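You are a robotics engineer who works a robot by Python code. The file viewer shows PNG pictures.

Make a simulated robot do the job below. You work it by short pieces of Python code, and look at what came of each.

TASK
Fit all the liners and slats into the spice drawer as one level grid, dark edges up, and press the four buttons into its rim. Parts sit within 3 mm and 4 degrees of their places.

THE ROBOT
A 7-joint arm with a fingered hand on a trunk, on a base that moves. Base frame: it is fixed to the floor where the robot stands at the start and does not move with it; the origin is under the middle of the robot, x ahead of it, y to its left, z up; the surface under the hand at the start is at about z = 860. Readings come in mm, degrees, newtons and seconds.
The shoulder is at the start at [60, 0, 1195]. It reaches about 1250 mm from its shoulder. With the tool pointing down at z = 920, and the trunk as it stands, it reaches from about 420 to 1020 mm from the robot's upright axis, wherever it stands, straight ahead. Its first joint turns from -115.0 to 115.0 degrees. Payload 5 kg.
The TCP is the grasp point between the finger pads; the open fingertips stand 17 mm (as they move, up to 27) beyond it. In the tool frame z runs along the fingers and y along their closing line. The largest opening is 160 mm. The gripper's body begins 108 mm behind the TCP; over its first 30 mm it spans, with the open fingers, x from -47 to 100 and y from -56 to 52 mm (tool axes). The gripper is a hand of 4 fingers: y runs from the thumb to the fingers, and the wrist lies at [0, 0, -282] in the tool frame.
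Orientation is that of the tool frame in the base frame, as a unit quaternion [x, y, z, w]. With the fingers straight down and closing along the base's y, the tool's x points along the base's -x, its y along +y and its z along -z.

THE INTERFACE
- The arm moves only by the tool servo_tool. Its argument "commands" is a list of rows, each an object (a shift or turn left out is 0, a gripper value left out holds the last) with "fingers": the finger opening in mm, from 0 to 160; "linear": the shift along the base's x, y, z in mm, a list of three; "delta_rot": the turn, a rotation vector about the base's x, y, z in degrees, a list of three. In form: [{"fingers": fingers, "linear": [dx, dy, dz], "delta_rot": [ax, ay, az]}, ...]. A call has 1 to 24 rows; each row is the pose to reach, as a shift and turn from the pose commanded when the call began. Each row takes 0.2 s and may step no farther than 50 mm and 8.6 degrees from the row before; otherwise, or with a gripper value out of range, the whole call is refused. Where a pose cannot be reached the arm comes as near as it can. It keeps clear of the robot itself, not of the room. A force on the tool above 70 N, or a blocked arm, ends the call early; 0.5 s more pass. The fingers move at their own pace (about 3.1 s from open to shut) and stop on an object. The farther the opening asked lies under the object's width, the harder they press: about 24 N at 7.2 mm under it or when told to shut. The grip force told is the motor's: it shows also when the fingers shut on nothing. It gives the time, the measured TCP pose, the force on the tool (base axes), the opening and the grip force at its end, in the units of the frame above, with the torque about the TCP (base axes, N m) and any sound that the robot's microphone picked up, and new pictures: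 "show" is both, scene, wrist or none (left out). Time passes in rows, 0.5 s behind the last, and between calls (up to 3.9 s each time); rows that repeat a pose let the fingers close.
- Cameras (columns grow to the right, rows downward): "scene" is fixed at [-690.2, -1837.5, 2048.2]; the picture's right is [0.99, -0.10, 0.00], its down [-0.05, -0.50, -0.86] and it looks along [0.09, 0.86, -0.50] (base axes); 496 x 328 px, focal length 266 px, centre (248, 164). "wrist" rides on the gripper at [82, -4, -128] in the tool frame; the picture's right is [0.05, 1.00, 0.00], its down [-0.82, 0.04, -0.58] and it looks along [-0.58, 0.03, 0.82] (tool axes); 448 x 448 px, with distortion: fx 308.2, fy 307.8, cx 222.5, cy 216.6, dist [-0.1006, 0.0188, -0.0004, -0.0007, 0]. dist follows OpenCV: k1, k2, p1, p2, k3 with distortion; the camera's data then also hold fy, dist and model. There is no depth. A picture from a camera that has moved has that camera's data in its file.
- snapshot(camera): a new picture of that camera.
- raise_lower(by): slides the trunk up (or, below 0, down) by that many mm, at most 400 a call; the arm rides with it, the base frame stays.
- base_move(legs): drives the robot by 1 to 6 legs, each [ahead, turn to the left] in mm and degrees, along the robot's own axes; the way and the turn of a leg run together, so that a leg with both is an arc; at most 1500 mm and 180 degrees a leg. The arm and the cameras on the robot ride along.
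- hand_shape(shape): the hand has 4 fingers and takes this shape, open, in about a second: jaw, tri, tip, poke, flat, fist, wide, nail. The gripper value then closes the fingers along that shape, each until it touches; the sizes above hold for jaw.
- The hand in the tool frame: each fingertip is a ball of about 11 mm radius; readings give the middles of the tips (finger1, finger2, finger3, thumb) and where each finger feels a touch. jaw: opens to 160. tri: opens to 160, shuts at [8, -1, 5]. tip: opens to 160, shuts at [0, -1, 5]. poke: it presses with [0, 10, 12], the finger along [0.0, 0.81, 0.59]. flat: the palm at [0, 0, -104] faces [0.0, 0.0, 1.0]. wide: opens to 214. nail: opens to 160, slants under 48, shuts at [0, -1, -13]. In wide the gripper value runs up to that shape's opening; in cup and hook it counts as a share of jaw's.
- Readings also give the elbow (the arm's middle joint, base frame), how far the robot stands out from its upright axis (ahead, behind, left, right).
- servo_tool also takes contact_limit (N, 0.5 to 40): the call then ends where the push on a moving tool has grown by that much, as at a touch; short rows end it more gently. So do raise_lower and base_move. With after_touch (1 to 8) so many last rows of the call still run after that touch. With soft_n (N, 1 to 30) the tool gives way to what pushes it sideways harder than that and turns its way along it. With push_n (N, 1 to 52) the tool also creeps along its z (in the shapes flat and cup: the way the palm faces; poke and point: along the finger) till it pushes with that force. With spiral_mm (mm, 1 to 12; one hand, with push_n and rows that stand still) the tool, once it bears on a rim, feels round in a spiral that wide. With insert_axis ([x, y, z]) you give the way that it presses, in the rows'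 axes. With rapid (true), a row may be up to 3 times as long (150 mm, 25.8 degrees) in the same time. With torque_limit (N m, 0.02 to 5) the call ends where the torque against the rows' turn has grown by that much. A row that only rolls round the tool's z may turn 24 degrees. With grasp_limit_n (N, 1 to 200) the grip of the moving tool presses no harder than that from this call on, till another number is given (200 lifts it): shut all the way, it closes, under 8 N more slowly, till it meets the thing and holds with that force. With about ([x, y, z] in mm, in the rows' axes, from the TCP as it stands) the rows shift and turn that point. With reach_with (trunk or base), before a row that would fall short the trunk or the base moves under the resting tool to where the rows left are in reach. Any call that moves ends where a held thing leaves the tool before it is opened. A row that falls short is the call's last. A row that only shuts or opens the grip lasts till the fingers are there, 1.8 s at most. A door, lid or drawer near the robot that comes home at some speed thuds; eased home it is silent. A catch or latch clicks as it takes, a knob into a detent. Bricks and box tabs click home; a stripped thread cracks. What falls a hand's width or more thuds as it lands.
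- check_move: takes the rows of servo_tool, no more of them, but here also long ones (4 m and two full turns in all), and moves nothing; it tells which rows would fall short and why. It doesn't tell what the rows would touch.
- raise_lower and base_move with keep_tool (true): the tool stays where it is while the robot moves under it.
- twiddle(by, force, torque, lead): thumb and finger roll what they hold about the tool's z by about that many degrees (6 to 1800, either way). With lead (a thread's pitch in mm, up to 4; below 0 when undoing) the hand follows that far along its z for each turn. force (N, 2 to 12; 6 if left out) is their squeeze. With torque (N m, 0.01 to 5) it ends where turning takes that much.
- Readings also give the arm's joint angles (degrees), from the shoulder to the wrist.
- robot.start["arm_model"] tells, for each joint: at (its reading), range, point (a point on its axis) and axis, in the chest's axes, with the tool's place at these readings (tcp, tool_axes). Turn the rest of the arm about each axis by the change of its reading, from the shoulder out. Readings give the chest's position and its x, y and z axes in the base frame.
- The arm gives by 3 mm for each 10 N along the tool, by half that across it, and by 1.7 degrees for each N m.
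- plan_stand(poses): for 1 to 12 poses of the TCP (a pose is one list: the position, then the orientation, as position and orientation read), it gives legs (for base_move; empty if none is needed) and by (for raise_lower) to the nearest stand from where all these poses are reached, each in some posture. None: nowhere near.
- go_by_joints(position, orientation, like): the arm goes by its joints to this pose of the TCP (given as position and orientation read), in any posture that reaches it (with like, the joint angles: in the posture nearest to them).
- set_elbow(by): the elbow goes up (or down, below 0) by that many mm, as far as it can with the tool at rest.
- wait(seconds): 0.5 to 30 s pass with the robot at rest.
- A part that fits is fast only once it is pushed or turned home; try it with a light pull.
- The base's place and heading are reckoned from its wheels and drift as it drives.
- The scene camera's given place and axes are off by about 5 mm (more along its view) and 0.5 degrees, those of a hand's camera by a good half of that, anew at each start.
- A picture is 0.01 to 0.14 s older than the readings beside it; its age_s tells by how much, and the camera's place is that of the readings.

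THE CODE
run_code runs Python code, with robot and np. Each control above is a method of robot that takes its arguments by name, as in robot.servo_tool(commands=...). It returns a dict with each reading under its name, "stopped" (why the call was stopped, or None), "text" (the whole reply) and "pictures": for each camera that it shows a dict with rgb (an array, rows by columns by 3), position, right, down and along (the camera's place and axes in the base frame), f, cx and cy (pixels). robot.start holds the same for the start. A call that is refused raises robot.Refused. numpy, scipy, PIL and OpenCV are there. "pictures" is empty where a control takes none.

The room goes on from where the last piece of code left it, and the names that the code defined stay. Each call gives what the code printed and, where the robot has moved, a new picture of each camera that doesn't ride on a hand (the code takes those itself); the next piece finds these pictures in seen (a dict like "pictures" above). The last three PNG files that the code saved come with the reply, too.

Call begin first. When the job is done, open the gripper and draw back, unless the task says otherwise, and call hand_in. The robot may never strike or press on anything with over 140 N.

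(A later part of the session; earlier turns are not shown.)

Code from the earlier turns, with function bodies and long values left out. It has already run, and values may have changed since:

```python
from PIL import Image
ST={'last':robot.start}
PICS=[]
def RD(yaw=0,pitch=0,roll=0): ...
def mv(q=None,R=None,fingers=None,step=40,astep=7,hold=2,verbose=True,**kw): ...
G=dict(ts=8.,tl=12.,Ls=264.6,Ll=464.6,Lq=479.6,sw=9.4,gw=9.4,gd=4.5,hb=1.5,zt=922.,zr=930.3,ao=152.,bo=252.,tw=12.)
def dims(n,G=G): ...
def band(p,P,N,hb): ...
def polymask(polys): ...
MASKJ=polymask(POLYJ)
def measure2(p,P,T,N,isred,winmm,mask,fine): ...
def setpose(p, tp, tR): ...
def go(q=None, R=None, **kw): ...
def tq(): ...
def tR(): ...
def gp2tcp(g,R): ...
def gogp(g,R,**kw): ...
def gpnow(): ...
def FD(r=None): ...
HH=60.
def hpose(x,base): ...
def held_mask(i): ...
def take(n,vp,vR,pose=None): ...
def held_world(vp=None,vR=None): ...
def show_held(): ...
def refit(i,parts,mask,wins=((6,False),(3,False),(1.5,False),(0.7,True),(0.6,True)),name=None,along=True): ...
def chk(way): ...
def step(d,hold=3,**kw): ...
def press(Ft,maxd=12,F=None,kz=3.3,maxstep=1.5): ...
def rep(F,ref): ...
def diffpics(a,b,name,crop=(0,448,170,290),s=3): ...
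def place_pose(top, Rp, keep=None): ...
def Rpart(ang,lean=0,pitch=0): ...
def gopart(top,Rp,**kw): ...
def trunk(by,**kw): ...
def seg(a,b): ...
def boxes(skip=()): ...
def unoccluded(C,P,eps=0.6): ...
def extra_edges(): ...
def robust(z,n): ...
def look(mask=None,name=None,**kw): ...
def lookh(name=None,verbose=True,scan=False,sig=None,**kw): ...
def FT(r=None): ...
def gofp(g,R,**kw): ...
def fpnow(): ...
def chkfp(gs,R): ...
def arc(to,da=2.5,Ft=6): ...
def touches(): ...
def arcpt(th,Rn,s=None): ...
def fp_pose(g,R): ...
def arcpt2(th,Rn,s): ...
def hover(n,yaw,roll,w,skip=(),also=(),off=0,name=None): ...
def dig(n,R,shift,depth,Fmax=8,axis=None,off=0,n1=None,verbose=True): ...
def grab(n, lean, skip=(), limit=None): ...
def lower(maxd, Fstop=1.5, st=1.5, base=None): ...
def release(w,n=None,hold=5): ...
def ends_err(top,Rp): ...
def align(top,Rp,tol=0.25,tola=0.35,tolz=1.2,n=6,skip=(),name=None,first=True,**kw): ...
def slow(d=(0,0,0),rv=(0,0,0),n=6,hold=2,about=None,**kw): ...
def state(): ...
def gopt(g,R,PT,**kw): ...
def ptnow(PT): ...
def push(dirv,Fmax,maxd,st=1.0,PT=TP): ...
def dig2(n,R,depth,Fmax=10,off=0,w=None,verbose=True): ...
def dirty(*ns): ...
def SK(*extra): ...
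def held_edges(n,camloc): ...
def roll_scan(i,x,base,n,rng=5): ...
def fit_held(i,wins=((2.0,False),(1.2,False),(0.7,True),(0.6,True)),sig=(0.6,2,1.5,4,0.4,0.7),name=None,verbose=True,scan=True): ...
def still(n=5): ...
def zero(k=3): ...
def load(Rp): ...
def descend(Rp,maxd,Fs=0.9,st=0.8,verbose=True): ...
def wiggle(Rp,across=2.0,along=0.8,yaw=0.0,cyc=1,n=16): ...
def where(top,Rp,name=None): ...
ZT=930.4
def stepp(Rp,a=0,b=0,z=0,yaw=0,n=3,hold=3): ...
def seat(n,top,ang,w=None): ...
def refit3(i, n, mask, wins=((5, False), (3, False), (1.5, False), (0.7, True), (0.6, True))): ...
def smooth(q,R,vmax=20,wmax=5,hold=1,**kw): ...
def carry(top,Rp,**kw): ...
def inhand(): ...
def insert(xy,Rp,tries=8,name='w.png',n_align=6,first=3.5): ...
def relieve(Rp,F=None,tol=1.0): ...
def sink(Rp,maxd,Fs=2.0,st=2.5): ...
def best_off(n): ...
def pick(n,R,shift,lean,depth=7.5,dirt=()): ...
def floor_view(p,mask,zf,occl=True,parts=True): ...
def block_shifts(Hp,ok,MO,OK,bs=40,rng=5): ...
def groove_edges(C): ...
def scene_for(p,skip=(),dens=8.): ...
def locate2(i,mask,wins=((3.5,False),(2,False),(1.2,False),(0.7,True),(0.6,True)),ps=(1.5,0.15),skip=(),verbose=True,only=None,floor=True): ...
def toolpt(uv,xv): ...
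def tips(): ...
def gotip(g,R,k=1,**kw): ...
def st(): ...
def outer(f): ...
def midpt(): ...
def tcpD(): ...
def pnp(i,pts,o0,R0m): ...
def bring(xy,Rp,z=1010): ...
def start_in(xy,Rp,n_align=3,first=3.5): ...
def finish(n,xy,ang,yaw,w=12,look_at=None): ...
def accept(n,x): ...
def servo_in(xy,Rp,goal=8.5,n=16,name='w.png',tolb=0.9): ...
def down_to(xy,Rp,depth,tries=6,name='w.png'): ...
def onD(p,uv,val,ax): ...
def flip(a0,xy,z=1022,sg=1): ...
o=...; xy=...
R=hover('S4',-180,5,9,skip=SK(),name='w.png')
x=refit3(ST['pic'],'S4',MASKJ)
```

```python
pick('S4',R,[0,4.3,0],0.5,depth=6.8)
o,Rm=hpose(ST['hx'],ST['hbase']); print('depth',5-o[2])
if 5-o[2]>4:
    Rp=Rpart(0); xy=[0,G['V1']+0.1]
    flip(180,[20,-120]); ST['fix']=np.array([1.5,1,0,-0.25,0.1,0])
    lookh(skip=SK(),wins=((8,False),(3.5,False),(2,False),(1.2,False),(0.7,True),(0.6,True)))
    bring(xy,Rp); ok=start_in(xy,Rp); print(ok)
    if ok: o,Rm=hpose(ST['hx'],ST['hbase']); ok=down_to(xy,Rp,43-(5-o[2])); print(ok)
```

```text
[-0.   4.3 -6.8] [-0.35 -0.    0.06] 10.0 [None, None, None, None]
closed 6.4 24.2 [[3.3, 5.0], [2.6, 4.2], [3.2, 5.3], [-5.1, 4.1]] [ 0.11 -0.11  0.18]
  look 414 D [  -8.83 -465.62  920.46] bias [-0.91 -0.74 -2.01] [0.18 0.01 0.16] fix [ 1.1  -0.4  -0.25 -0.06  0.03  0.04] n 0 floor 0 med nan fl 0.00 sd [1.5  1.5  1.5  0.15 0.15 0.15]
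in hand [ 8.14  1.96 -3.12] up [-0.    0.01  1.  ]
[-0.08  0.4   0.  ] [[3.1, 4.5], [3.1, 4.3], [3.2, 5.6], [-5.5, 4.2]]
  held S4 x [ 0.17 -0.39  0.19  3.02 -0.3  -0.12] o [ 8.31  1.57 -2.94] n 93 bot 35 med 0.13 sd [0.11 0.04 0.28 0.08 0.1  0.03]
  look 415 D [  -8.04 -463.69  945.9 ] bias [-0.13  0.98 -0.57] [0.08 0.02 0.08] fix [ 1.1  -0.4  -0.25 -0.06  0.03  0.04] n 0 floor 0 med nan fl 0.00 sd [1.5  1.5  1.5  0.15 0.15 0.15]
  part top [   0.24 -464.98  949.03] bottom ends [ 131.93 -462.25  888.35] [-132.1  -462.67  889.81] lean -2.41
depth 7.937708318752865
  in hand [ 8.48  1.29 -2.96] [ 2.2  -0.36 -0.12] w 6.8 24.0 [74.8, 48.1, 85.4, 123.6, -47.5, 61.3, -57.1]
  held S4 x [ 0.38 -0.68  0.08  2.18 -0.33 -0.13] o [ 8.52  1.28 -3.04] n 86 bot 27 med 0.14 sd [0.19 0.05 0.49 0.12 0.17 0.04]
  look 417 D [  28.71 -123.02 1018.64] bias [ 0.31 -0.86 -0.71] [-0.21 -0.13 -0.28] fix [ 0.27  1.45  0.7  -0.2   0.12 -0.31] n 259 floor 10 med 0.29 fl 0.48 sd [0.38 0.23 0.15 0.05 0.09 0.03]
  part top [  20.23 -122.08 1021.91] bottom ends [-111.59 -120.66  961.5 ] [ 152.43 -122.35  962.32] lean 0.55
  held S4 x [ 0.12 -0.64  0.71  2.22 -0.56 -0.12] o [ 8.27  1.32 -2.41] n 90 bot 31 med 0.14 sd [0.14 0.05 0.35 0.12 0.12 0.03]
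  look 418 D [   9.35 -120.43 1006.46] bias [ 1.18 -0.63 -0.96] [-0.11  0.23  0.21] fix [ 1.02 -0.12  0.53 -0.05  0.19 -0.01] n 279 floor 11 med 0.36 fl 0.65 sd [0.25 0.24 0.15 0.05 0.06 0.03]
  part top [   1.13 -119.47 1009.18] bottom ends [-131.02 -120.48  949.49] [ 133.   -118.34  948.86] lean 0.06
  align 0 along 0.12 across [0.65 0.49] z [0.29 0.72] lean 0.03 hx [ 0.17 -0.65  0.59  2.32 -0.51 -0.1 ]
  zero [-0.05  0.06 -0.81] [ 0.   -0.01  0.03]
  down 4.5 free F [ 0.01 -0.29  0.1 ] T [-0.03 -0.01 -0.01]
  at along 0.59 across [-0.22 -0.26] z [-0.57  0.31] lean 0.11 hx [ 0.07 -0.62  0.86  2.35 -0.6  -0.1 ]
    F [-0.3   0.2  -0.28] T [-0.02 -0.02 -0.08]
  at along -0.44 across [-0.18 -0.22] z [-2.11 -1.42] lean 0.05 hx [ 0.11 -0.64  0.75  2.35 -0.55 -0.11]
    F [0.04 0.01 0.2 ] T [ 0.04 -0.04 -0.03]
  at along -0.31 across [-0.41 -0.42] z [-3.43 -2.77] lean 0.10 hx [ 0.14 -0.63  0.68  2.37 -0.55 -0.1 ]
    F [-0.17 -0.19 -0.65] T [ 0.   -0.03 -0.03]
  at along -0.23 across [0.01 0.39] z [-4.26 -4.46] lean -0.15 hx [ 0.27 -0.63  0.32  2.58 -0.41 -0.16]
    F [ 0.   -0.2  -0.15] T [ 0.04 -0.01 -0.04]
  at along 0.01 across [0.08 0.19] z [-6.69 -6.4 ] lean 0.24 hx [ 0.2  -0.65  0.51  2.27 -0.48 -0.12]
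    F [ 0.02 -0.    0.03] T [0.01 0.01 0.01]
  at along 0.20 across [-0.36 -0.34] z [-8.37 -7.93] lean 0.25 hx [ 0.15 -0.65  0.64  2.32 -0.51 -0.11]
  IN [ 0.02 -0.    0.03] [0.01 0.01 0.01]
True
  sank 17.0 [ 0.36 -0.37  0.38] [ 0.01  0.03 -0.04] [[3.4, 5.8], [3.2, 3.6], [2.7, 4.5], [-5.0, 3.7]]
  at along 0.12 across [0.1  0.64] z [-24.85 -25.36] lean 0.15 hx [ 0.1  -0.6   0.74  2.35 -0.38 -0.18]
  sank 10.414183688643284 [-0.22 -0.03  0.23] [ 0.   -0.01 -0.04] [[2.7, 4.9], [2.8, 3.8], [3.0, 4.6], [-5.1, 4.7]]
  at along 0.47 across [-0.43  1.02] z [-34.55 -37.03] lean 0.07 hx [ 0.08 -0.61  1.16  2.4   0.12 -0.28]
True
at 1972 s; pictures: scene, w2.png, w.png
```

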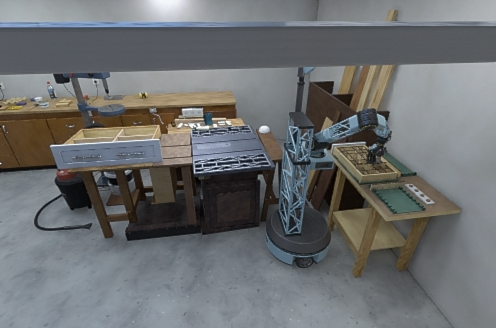

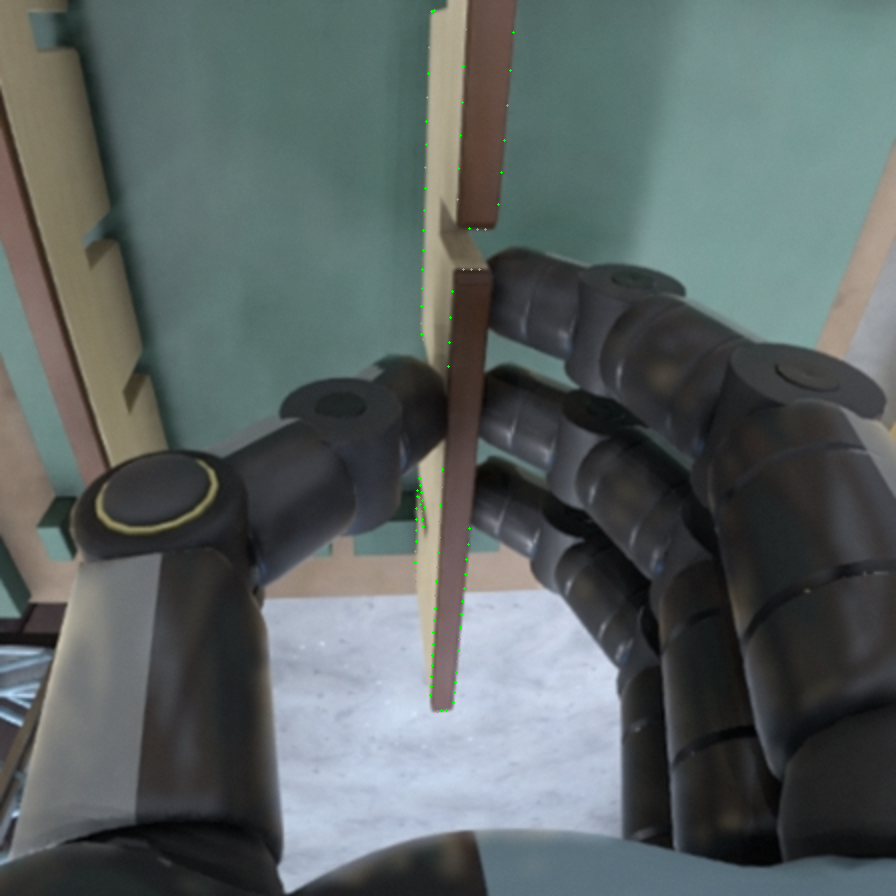

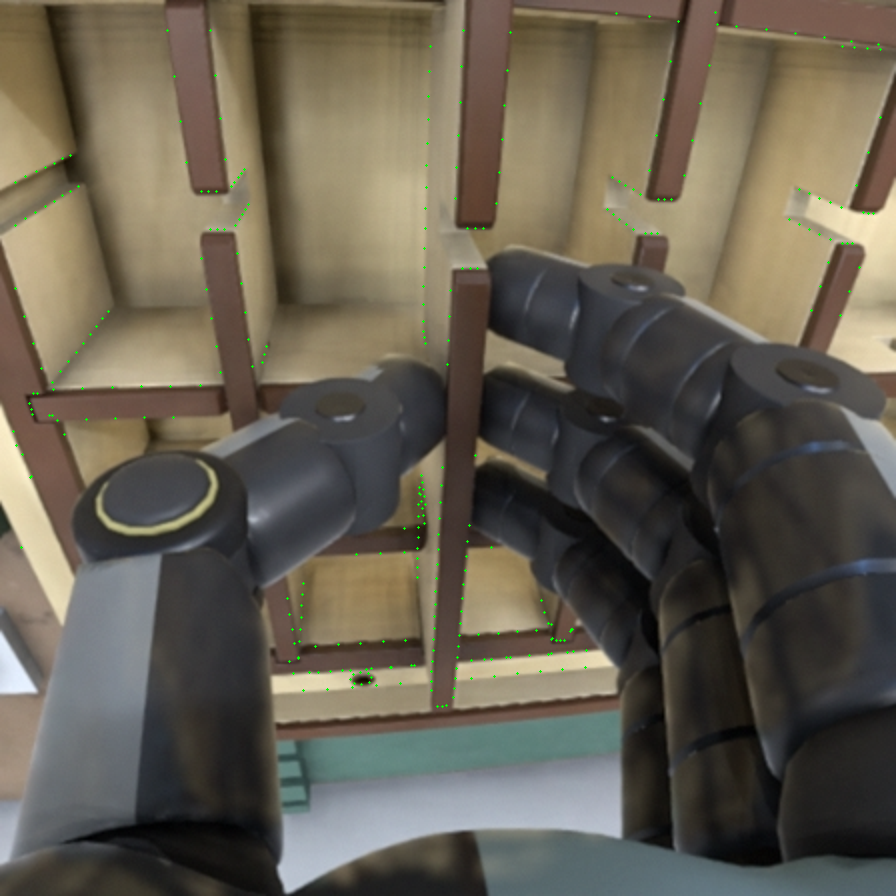

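```python
x=finish('S4',xy,0,0,look_at=[0,-100,1045])
```

```text
released 12.4 [0.06 0.49 1.15] [None, None, None, [-19.1, 18.7]]
  look 429 D [  -0.49 -101.58 1044.22] bias [ 0.36 -2.21 -1.18] [ 0.02 -0.05  0.27] fix [ 1.15 -0.33 -0.38  0.02  0.06  0.05] n 628 floor 19 med 0.24 fl 0.65 sd [0.22 0.27 0.14 0.05 0.05 0.03]
  seat S4 along 0.25 across -0.39 yaw -0.09 dz -0.29 pitch 0.28 n 98 sd [0.55 0.12 0.06 2.17 0.71]
at 1978 s; pictures: scene, w2.png, w.png
```

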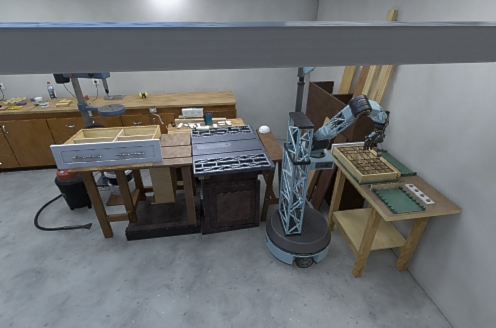

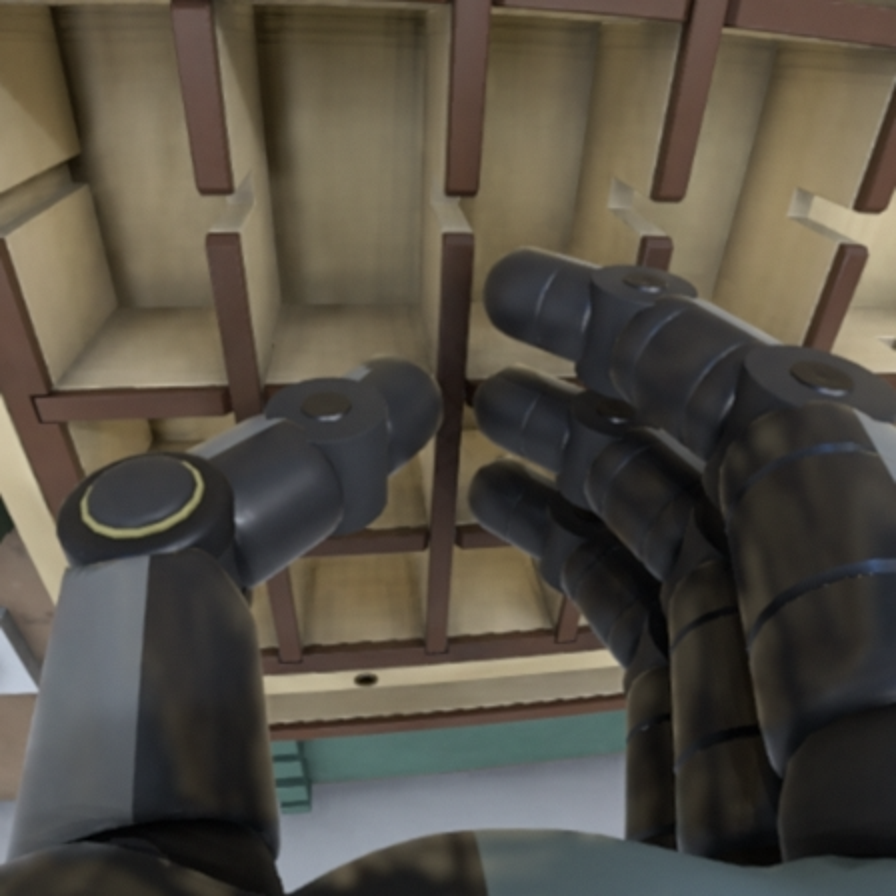

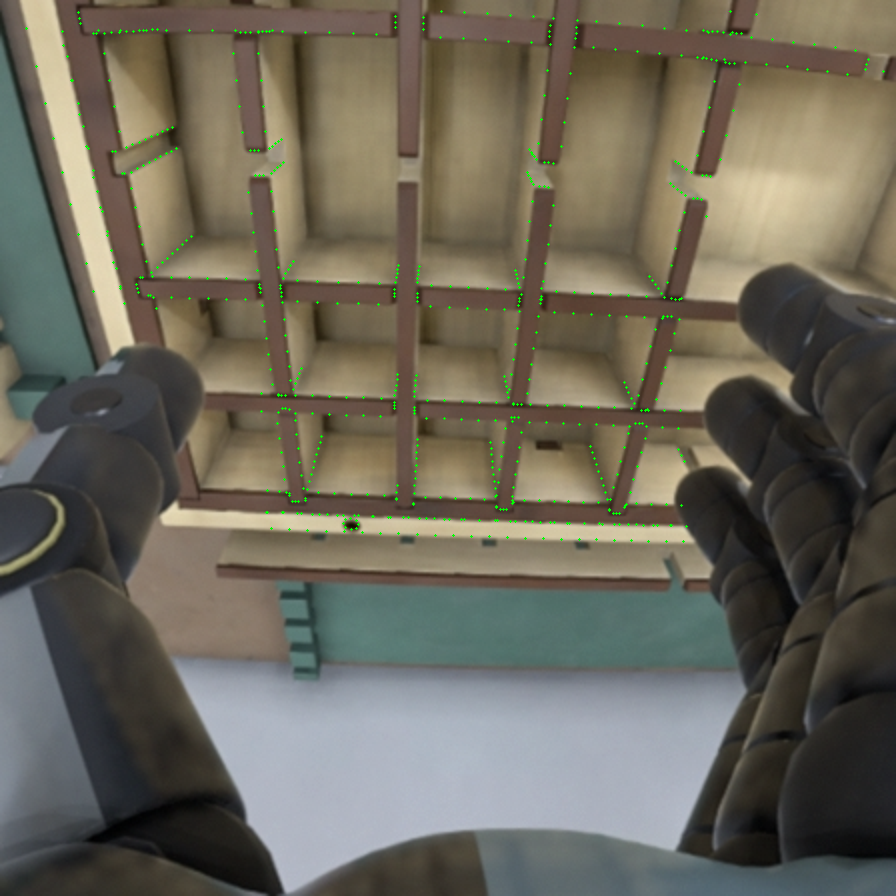

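```python
accept('S4',x)
mv(fingers=9,hold=1,verbose=False)
smooth([180,-14,1020],RD(45,0,3),vmax=35,wmax=8); smooth([200,0,1005],RD(90,0,6),wmax=8)
ST['fix']=np.array([1.9,-1,0,-0.1,0.1,0.1])
R=hover('L0',90,6,9,skip=SK(),name='w.png'); print(best_off('L0'))
print(chk([([200,0,1010],RD(90,0,4)),([-34,0,1010],RD(90,0,4)),([-34,0,950],RD(90,0,4))]).split('\nfinger')[0])
```

```text
look 430 D [199.91   1.5  998.82] bias [ 2.41 -0.42 -1.09] [-0.13  0.08  0.2 ] fix [ 2.05 -0.1  -0.46 -0.07  0.16  0.01] n 150 floor 0 med 0.28 fl 0.00 sd [0.39 0.33 0.54 0.07 0.12 0.05]
  look 431 D [198.36  -0.72 948.32] bias [ 2.92 -0.85 -1.5 ] [0.09 0.16 0.22] fix [ 2.57 -1.01 -0.38 -0.15  0.19  0.08] n 98 floor 0 med 0.25 fl 0.00 sd [0.39 0.28 0.55 0.08 0.13 0.06]
  refit L0 [197.01  -0.79 923.81] ang 90.08 n 110 med 0.26
[41.5, 68.3, 79.8, 99.1, -64.8, 80.8, -130.5] [437.3, -275.2, 1316.1] [802.0, 310.0, 350.0, 371.0]
(np.float64(0.0), 7)
every row is in reach
at 1988 s; pictures: scene, w.png
```

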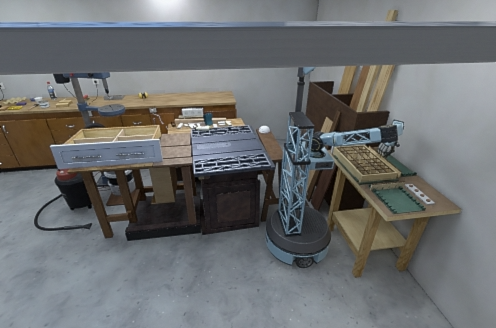

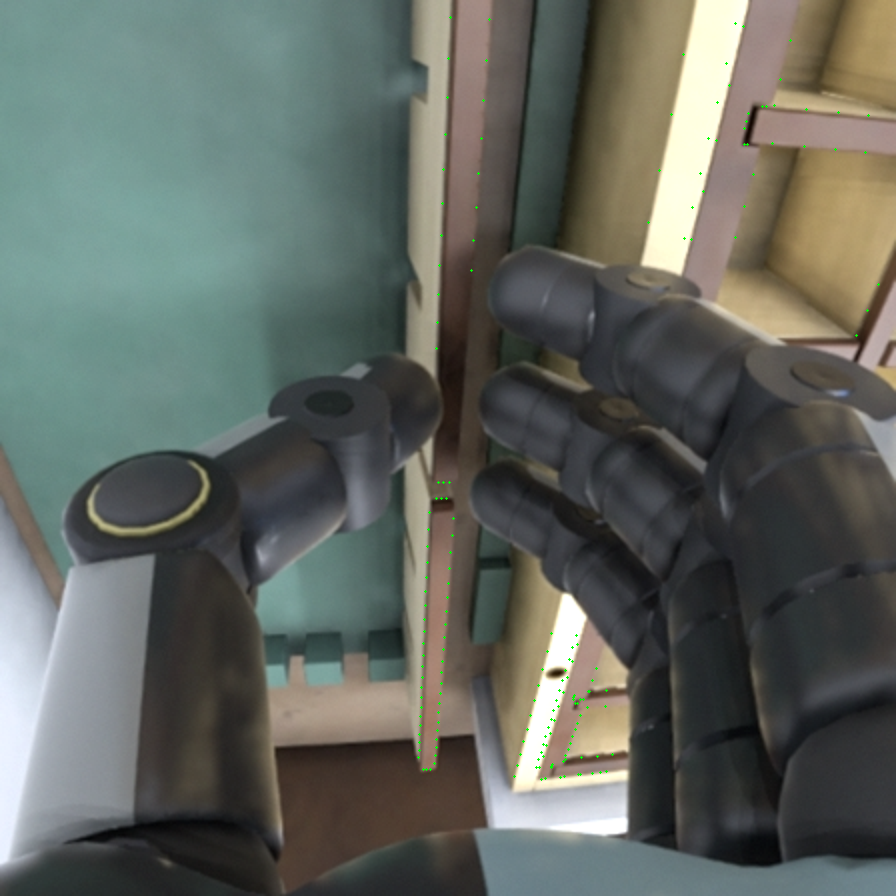

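```python
pick('L0',R,[5,0,0],1.5,depth=7.3)
o,Rm=hpose(ST['hx'],ST['hbase']); print('depth',5-o[2])
if 5-o[2]>4.5:
    Rp=Rpart(90); xy=[G['A1']-0.05,0.0]
    o,Rm=held_world(); carry([o[0],o[1],1012],Rp,vmax=15); carry([60,0,1012],Rp); lookh(skip=SK(),wins=((6,False),(3.5,False),(2,False),(1.2,False),(0.7,True),(0.6,True)))
    bring(xy,Rp); print(ST['last']['joint angles']); ok=start_in(xy,Rp,first=4.5); print(ok)
```

```text
[ 5.  -0.  -7.3] [ 0.5  -0.29  0.19] 9.4 [None, None, None, None]
closed 5.5 23.6 [[4.6, 5.0], [4.0, 3.9], [4.1, 3.5], [-4.0, 5.7]] [ 0.21 -0.04  0.31]
  look 432 D [202.01  -1.08 922.51] bias [ 1.9  -1.15 -0.42] [-0.16  0.35  0.29] fix [ 3.58 -0.98 -0.74 -0.21  0.24  0.17] n 68 floor 0 med 0.26 fl 0.00 sd [0.44 0.36 0.53 0.1  0.14 0.08]
in hand [-0.3   1.8  -1.11] up [0.03 0.   1.  ]
[ 0.11  0.09 -1.3 ] [[3.9, 5.3], [3.7, 4.2], [4.2, 5.3], [-4.5, 4.5]]
  held L0 x [ 0.78  0.31 -0.25  2.74  0.24 -0.26] o [ 0.48  2.11 -1.36] n 155 bot 66 med 0.15 sd [0.17 0.04 0.23 0.08 0.22 0.03]
  look 433 D [202.77  -0.7  946.63] bias [ 2.03 -0.77 -0.29] [-0.18  0.39  0.2 ] fix [ 3.49 -0.25  0.1  -0.11  0.27  0.13] n 96 floor 0 med 0.19 fl 0.00 sd [0.41 0.3  0.56 0.09 0.13 0.06]
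  part top [200.81  -1.18 948.22] bottom ends [ 203.16 -233.37  889.18] [200.96 230.54 887.29] lean -1.19
depth 6.361456907756203
  held L0 x [ 0.85  0.32 -0.22  2.52  0.21 -0.25] o [ 0.55  2.12 -1.33] n 147 bot 61 med 0.15 sd [0.18 0.05 0.33 0.1  0.23 0.03]
  look 434 D [  62.42    1.17 1009.95] bias [ 2.53 -0.07 -0.72] [-0.08  0.26 -0.15] fix [ 3.64 -0.11 -0.2  -0.04  0.44 -0.01] n 431 floor 1 med 0.28 fl 1.72 sd [0.26 0.14 0.16 0.03 0.06 0.02]
  part top [  60.48    0.64 1011.54] bottom ends [  58.97 -231.19  951.05] [ 61.81 232.72 952.03] lean 0.09
  held L0 x [ 0.42  0.18 -0.21  1.73  0.68 -0.2 ] o [ 0.12  1.98 -1.32] n 149 bot 60 med 0.17 sd [0.14 0.05 0.34 0.11 0.14 0.02]
  look 435 D [ -32.46    0.06 1009.25] bias [ 2.04 -0.55  0.12] [-0.06  0.02  0.06] fix [ 2.72 -0.45  0.17 -0.12  0.08  0.08] n 411 floor 4 med 0.27 fl 1.03 sd [0.26 0.13 0.12 0.03 0.06 0.03]
  part top [ -34.26   -0.06 1010.8 ] bottom ends [ -34.02 -232.47  952.59] [-35.65 231.43 949.02] lean 0.55
[60.3, 58.9, 94.9, 130.6, -56.3, 76.7, -116.9]
  align 0 along 1.01 across [-1.04  0.45] z [-1.39 -1.25] lean -0.13 hx [-0.43  0.21  0.24  1.85  0.71 -0.21]
  align 1 along 0.41 across [ 0.75 -1.49] z [-0.15  0.54] lean -0.06 hx [-0.8   0.21  0.64  1.84  0.65 -0.22]
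  align 2 along 0.30 across [-1.08  0.42] z [-1.1   0.13] lean -0.10 hx [-0.7   0.23  0.84  1.86  0.59 -0.2 ]
  zero [ 0.09  0.08 -1.34] [ 0.   -0.02  0.01]
  down 5.5 free F [-0.08  0.14 -0.14] T [-0.02 -0.01 -0.04]
  at along 0.71 across [-1.15  0.73] z [-1.27 -1.21] lean -0.12 hx [-0.71  0.21  0.4   1.8   0.71 -0.21]
    F [-0.3   0.35 -0.02] T [ 0.   -0.04 -0.  ]
  at along 0.85 across [-0.19  1.58] z [-2.39 -1.86] lean -0.20 hx [-0.67  0.23  0.62  1.85  0.65 -0.21]
    F [-0.05 -0.08  0.03] T [ 0.01 -0.01 -0.01]
  at along 0.05 across [-1.11  0.41] z [-2.88 -2.44] lean -0.11 hx [-0.8   0.24  0.68  1.83  0.66 -0.21]
    F [-0.23  0.27  0.1 ] T [ 0.03  0.06 -0.03]
  at along -0.17 across [ 1.93 -1.11] z [-4.42 -2.33] lean -0.35 hx [-0.68  0.26  1.04  2.    0.42 -0.08]
    F [-0.15 -0.41  0.35] T [-0.    0.02  0.03]
  at along -0.13 across [ 1.93 -1.28] z [-3.65 -3.48] lean -0.21 hx [-0.92  0.23  0.69  1.9   0.64 -0.09]
    F [ 0.16 -0.19  0.14] T [0.03 0.   0.01]
  at along 0.88 across [-1.1  -2.61] z [-8.23 -3.35] lean -2.28 hx [-1.4   0.36  1.95  3.98  0.01  0.17]
  wiggle 1.3 0.7 0.14226589903323883 F [-0.7  -0.14  0.92] T [ 0.01  0.01 -0.  ]
    F [ 0.04 -0.15  0.22] T [-0.03 -0.03  0.01]
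  at along 0.94 across [-1.39 -2.13] z [-9.55 -3.18] lean -2.96 hx [-1.21  0.38  1.49  4.57 -0.16  0.1 ]
    F [ 0.46 -0.56  0.15] T [-0.02 -0.02  0.01]
  at along 0.68 across [-2.02 -1.88] z [-9.4 -3.1] lean -4.24 hx [-1.8   0.56  2.08  5.84 -0.07 -0.04]
    F [ 0.57 -0.98  0.39] T [-0.01 -0.04 -0.03]
  at along 0.73 across [-2.88 -1.7 ] z [-9.83 -2.17] lean -5.56 hx [-2.14  0.69  2.58  7.14 -0.22 -0.16]
  wiggle 1.3 0.7 0.14226589903323883 F [ 0.43 -0.4   0.35] T [-0.01 -0.03 -0.01]
    F [ 1.45 -1.22  1.1 ] T [-0.05 -0.03 -0.03]
  at along 0.22 across [0.79 1.52] z [-9.76 -3.27] lean -3.64 hx [-1.78  0.78  2.67  5.17 -0.09 -0.15]
    F [ 0.94 -1.04  1.74] T [-0.02 -0.04 -0.06]
  at along -0.28 across [0.77 1.44] z [-9.17 -3.14] lean -3.34 hx [-1.34  0.75  2.26  4.88 -0.04 -0.16]
    F [ 0.29 -0.64  1.36] T [-0.04 -0.03 -0.06]
  at along -0.51 across [0.66 1.01] z [-8.18 -3.64] lean -2.87 hx [-1.23  0.68  1.69  4.48  0.13 -0.13]
  wiggle 1.3 0.7 0.14226589903323883 F [ 1.86 -0.64  0.72] T [ 0.02 -0.04 -0.01]
    F [ 0.51 -0.61  0.6 ] T [-0.01  0.03 -0.01]
  at along -0.67 across [-2.69 -1.92] z [-7.67 -4.22] lean -4.61 hx [-0.97  0.59  1.68  6.31  0.19 -0.12]
    F [ 0.12 -1.19  0.84] T [-0.03  0.01  0.04]
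  at along -0.75 across [0.68 1.26] z [-7.84 -3.32] lean -2.88 hx [-0.87  0.57  1.6   4.43  0.09 -0.1 ]
  wiggle 1.3 0.7 0.14226589903323883 F [-0.13 -1.07 -0.08] T [-0.01  0.02 -0.04]
    F [ 0.08 -0.73  0.85] T [-0.01  0.02 -0.07]
  at along -1.06 across [0.44 1.51] z [-7.81 -3.21] lean -2.53 hx [-0.8   0.5   1.48  4.07  0.1  -0.13]
  wiggle 1.3 0.7 0.14226589903323883 F [-0.12 -0.26  0.42] T [-0.02 -0.04 -0.01]
    F [ 0.03 -0.67  0.03] T [-0.03 -0.01 -0.04]
  at along 0.67 across [-1.74 -2.01] z [-8.85 -4.07] lean -4.41 hx [-1.45  0.57  1.98  6.02  0.04 -0.05]
    F [-0.21 -0.7   0.22] T [-0.05  0.03  0.01]
False
at 2077 s; pictures: scene, w2.png, w.png
```

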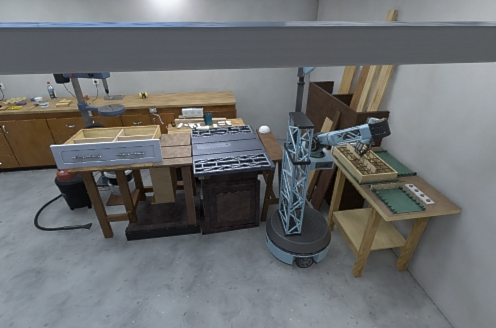

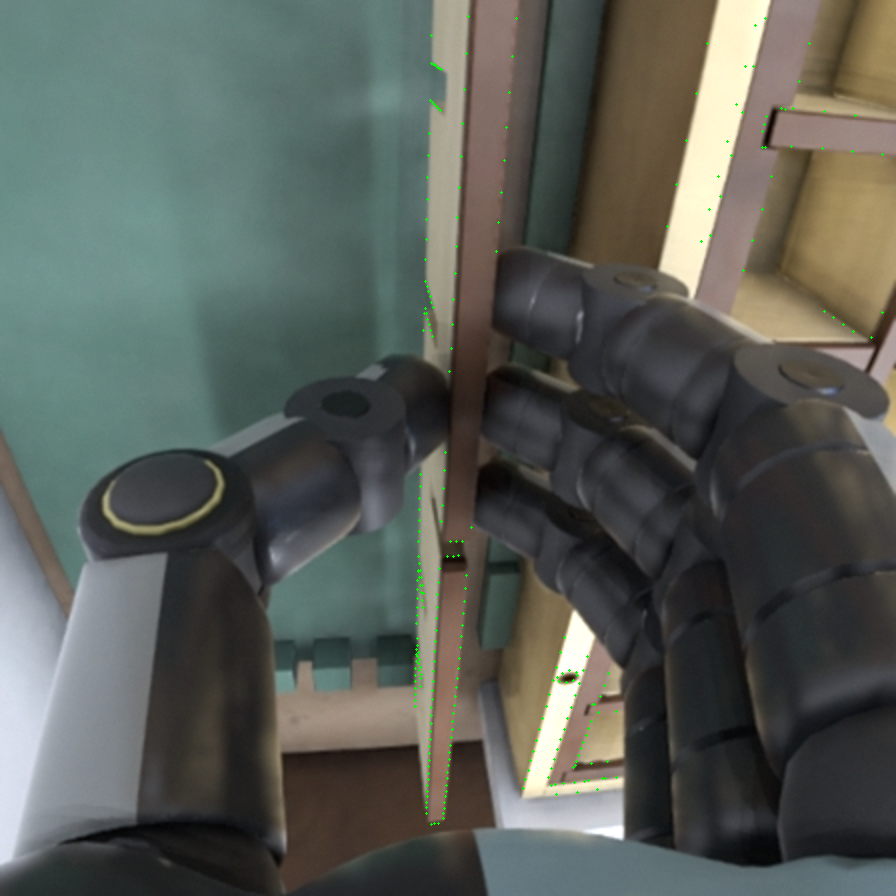

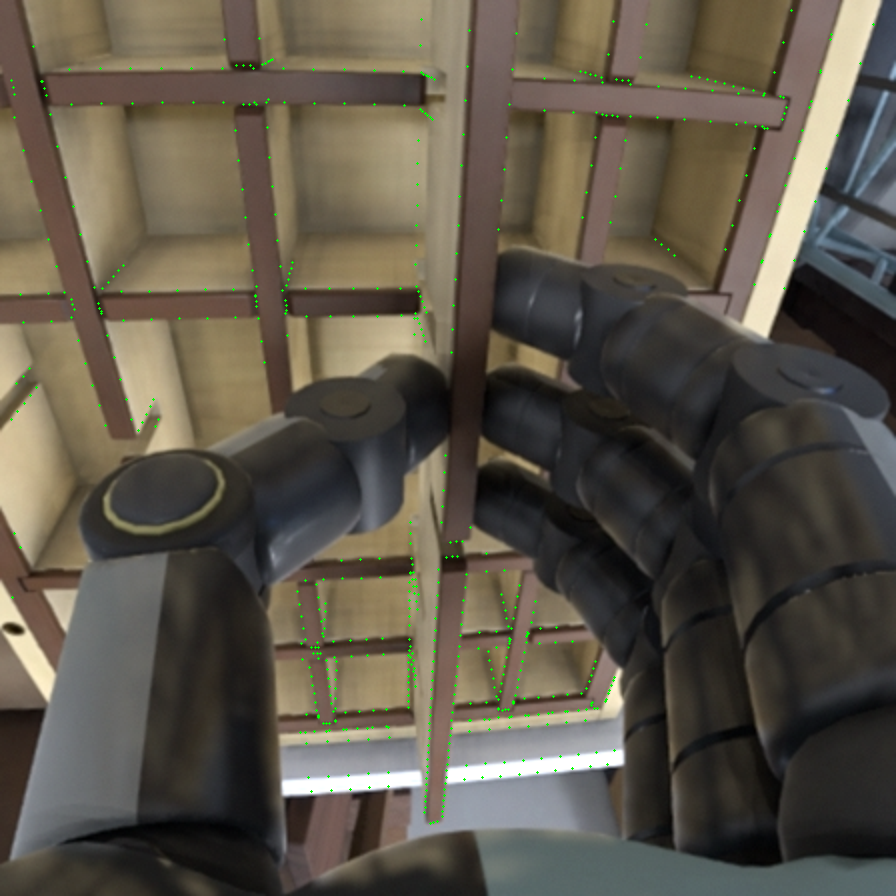

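```python
t0=np.array([xy[0],xy[1],ZT+HH])
def tops_err(t0,Rp):
    o,Rm=held_world(); L=dims(ST['held'])[0]
    return np.array([(o+Rm@[sg*L/2,0,0]-(t0+Rp@[sg*L/2,0,0]))@Rp for sg in(-1,1)])
ST['hx'][3]=3.8
lookh(skip=SK(),verbose=False,scan=False); print(tops_err(t0,Rp),ST['hx'],load(Rp))
i=ST['pic']; im=Image.fromarray(PICS[i]['rgb']); im.crop((170,260,270,420)).resize((700,1120),Image.LANCZOS).save('w2.png'); im.crop((180,0,290,180)).resize((660,1080),Image.LANCZOS).save('w.png')
```

```text
[[-0.09  2.77 -8.21]
 [-0.11  3.43 -3.74]] [-1.46  0.23  2.07  3.51  0.1  -0.12] (array([-0.21, -0.7 ,  0.22]), array([-0.05,  0.03,  0.01]))
at 2077 s; pictures: w2.png, w.png
```

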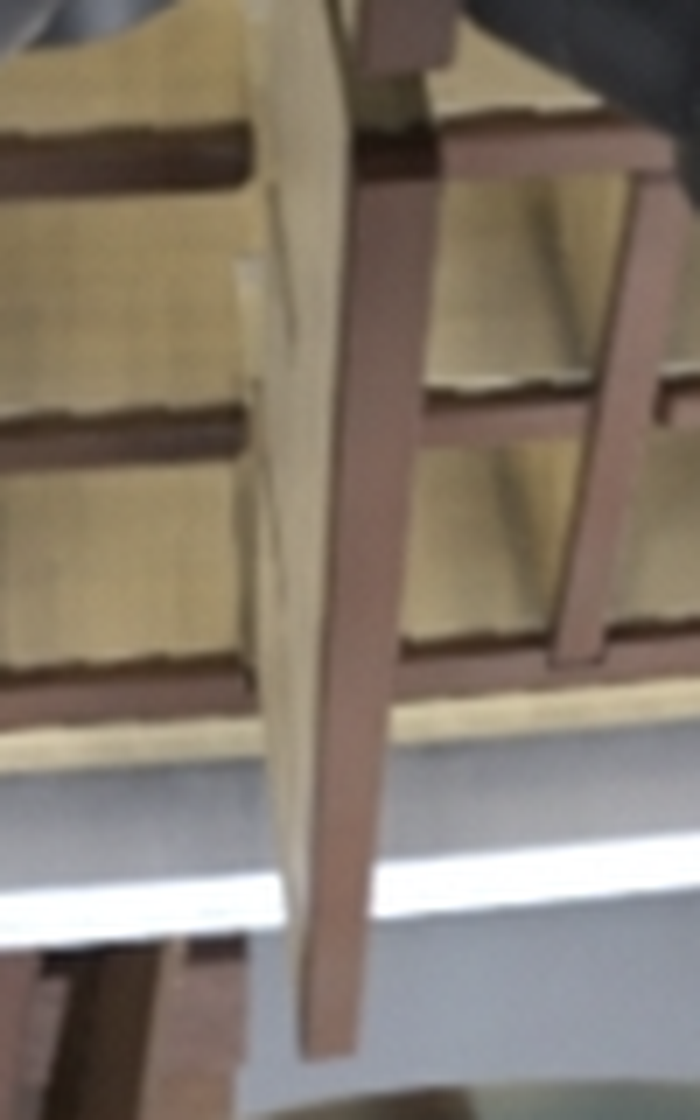

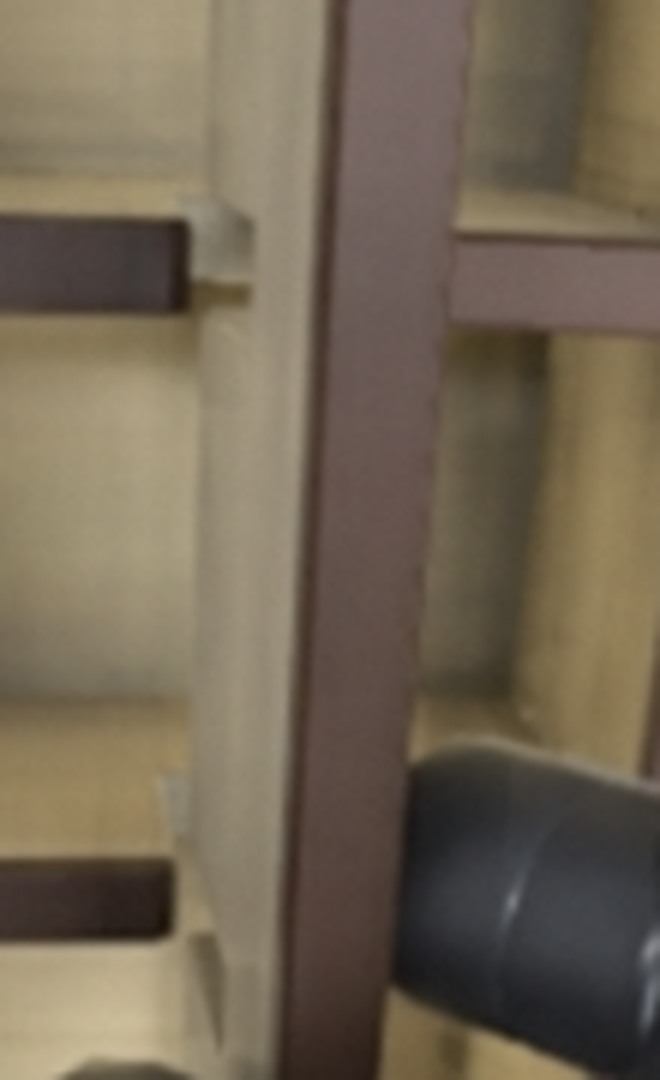

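```python
def where2(t0,Rp,name=None):
    ST['hx'][3]=0.5*(ST['hx'][3]+2.0)
    lookh(skip=SK(),verbose=False,name=name); e=tops_err(t0,Rp); F,T=load(Rp)
    print('  top along %.2f'%e[:,0].mean(),'across',e[:,1],'z',e[:,2],'hx',ST['hx'],'F',F,'T',T); return e
stepp(Rp,0,-1.4,0); e=where2(t0,Rp)
stepp(Rp,0,-np.clip(e[:,1].mean()-0.3,-1.5,1.5),0,yaw=-0.5*np.degrees((e[1,1]-e[0,1])/464)); e=where2(t0,Rp)
for k in range(4):
    F,T=stepp(Rp,0,0,-1.3); e=where2(t0,Rp,'w.png')
    if F[2]>1.2 or abs(T[1])>0.12: break
```

```text
top along -0.12 across [2.37 3.27] z [-8.62 -3.62] hx [-1.39  0.21  1.88  3.34  0.07 -0.16] F [ 0.06 -0.74  0.93] T [-0.01 -0.   -0.04]
  top along -0.16 across [0.35 1.4 ] z [-8.93 -4.26] hx [-1.51  0.01  1.76  4.11  0.05 -0.14] F [-1.19 -0.39 -0.01] T [ 0.02  0.03 -0.03]
  top along 0.15 across [-0.36 -0.13] z [-9.76 -5.01] hx [-1.81 -0.15  1.96  2.7   0.06 -0.11] F [0.18 0.4  0.02] T [ 0.04 -0.03 -0.04]
  top along 0.20 across [0.95 0.36] z [-11.32  -5.86] hx [-1.97 -0.12  2.14  3.36 -0.03 -0.03] F [-0.07  0.03  0.19] T [ 0.   -0.04 -0.04]
  top along 0.28 across [0.6  0.17] z [-12.44  -6.99] hx [-1.97 -0.11  2.22  3.27 -0.04 -0.07] F [-0.05 -0.09 -0.22] T [-0.02 -0.01 -0.04]
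  top along 0.83 across [0.05 0.14] z [-15.49  -9.8 ] hx [-2.65 -0.13  2.88  1.43  0.04 -0.11] F [-0.7   0.1   1.53] T [ 0.   -0.03 -0.06]
at 2085 s; pictures: scene, w.png
```

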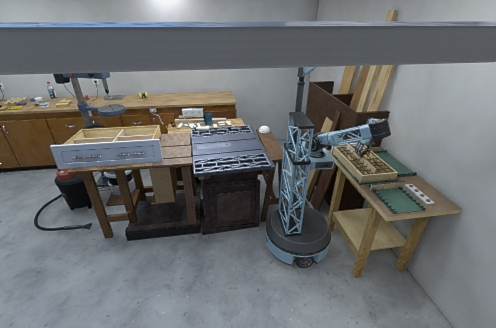

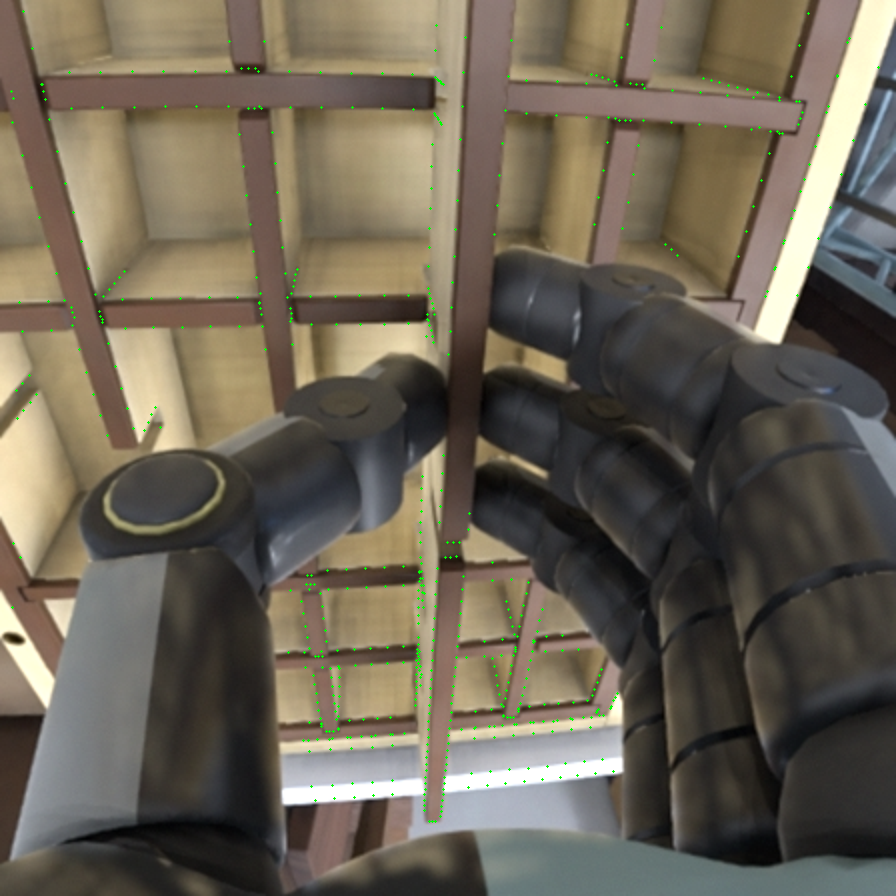

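```python
ok=down_to(xy,Rp,36.5); print(ok)
```

```text
sank 17.0 [-0.48  0.31  0.53] [ 0.04  0.   -0.04] [[2.7, 5.0], [4.0, 5.3], [3.9, 4.9], [-4.3, 4.7]]
  at along 2.16 across [1.01 1.69] z [-30.12 -28.71] lean 1.16 hx [-2.51 -0.21  3.15  0.34  0.48 -0.08]
  sank 7.089461053694151 [ 0.42  0.02 -0.06] [ 0.02 -0.01 -0.01] [[4.3, 4.5], [3.8, 5.6], [3.9, 4.9], [-3.6, 4.7]]
  at along 2.52 across [1.63 1.74] z [-35.63 -33.52] lean 1.77 hx [-2.9  -0.24  1.35 -0.27  0.41  0.03]
  sank 1.9247615594054537 [-0.03 -0.12  0.01] [ 0.01 -0.02  0.01] [[3.2, 5.1], [3.9, 5.0], [4.8, 5.5], [-4.5, 5.5]]
  at along 2.49 across [1.42 1.88] z [-34.69 -38.85] lean 1.17 hx [-2.74 -0.24  1.    0.39  0.75 -0.39]
True
at 2102 s; pictures: scene, w.png
```

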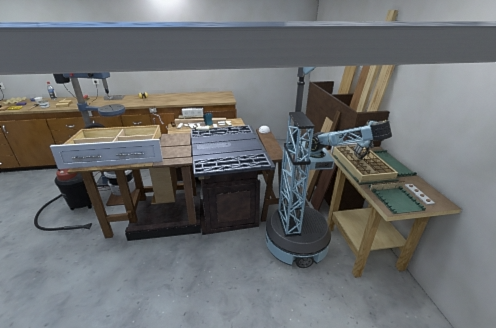

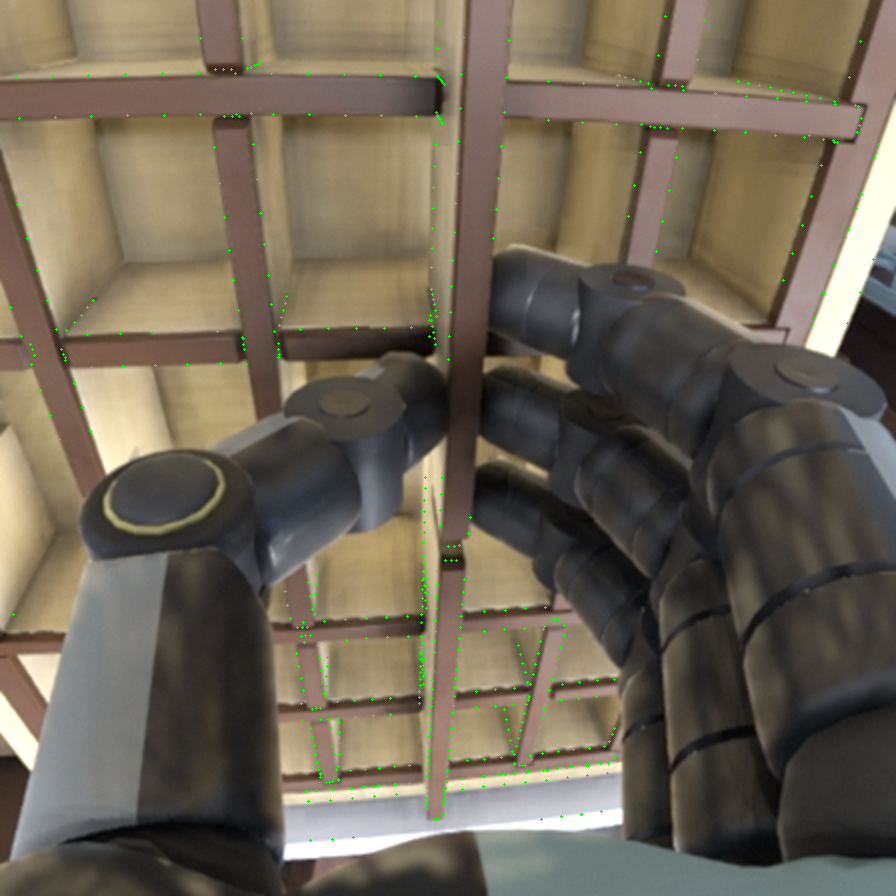

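```python
x=finish('L0',xy,90,90,look_at=[10,0,1050])
```

```text
released 11.8 [-0.38  0.02 -0.36] []
  look 466 D [   9.83   -1.04 1050.93] bias [ 1.7  -0.97  0.6 ] [-0.19 -0.09  0.03] fix [ 2.73  0.23 -0.43 -0.15  0.12 -0.02] n 864 floor 10 med 0.27 fl 0.60 sd [0.25 0.14 0.13 0.03 0.05 0.02]
  seat L0 along -1.37 across 0.21 yaw -0.39 dz 0.53 pitch -1.73 n 122 sd [0.76 0.34 0.08 1.67 0.32]
at 2109 s; pictures: scene, w2.png, w.png
```

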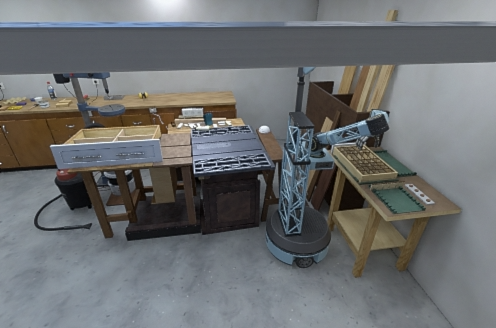

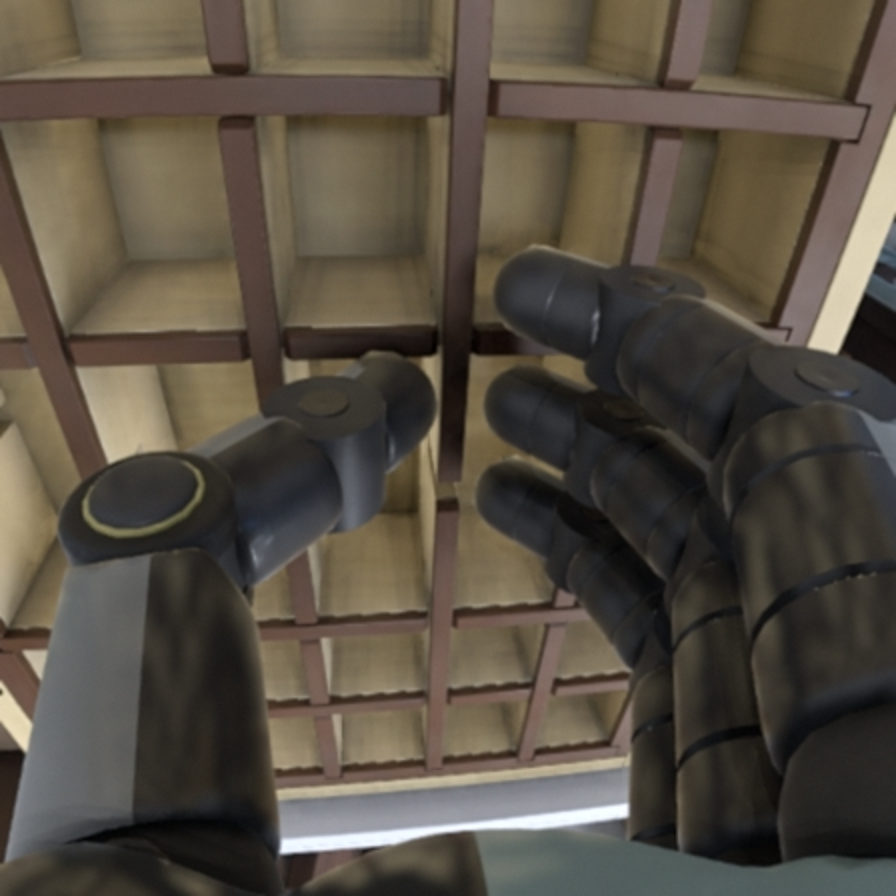

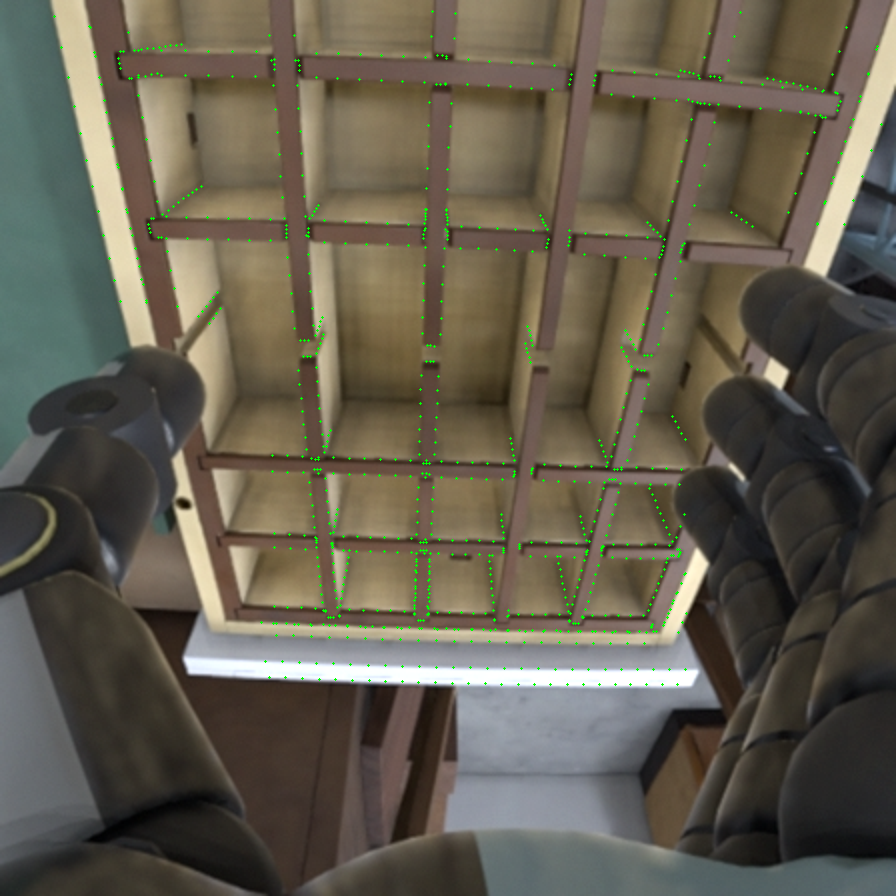

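```python
accept('L0',np.zeros(2))
mv(fingers=9,hold=1,verbose=False)
R=RD(0,0,5)
smooth([10,-200,1040],R,vmax=35,wmax=8); smooth([0,-358,1015],R,vmax=35)
ST['fix']=np.array([1.1,0,0,-0.1,0.1,0]); G['S1v']=-359.5
R=hover('S1',0,5,9,skip=SK(),name='w.png'); x=refit3(ST['pic'],'S1',MASKJ); print(best_off('S1'))
```

```text
look 467 D [  -0.77 -360.99  997.05] bias [ 1.06 -1.53 -1.09] [-0.32  0.23  0.01] fix [ 1.8  -0.03 -0.92 -0.14  0.09 -0.01] n 36 floor 0 med 0.15 fl 0.00 sd [0.61 0.74 0.91 0.14 0.13 0.12]
  look 468 D [   0.78 -360.04  948.1 ] bias [ 1.96 -1.14 -1.74] [-0.43  0.03  0.04] fix [ 1.46 -0.09 -0.53 -0.12  0.09 -0.  ] n 4 floor 0 med 0.00 fl 0.00 sd [1.5  1.06 1.15 0.14 0.15 0.15]
  refit S1 [  -0.13 -359.94  923.81] ang 0.01 n 69 med 0.27
[88.3, 57.4, 76.9, 115.4, -58.4, 64.8, -77.7] [111.8, -421.6, 1399.2] [593.0, 310.0, 350.0, 515.0]
  seat S1 along 0.00 across -0.13 yaw 0.22 dz 1.41 pitch 1.90 n 88 sd [1.   0.21 0.13 1.61 1.02]
(np.float64(0.0), 7)
at 2120 s; pictures: scene, w.png
```

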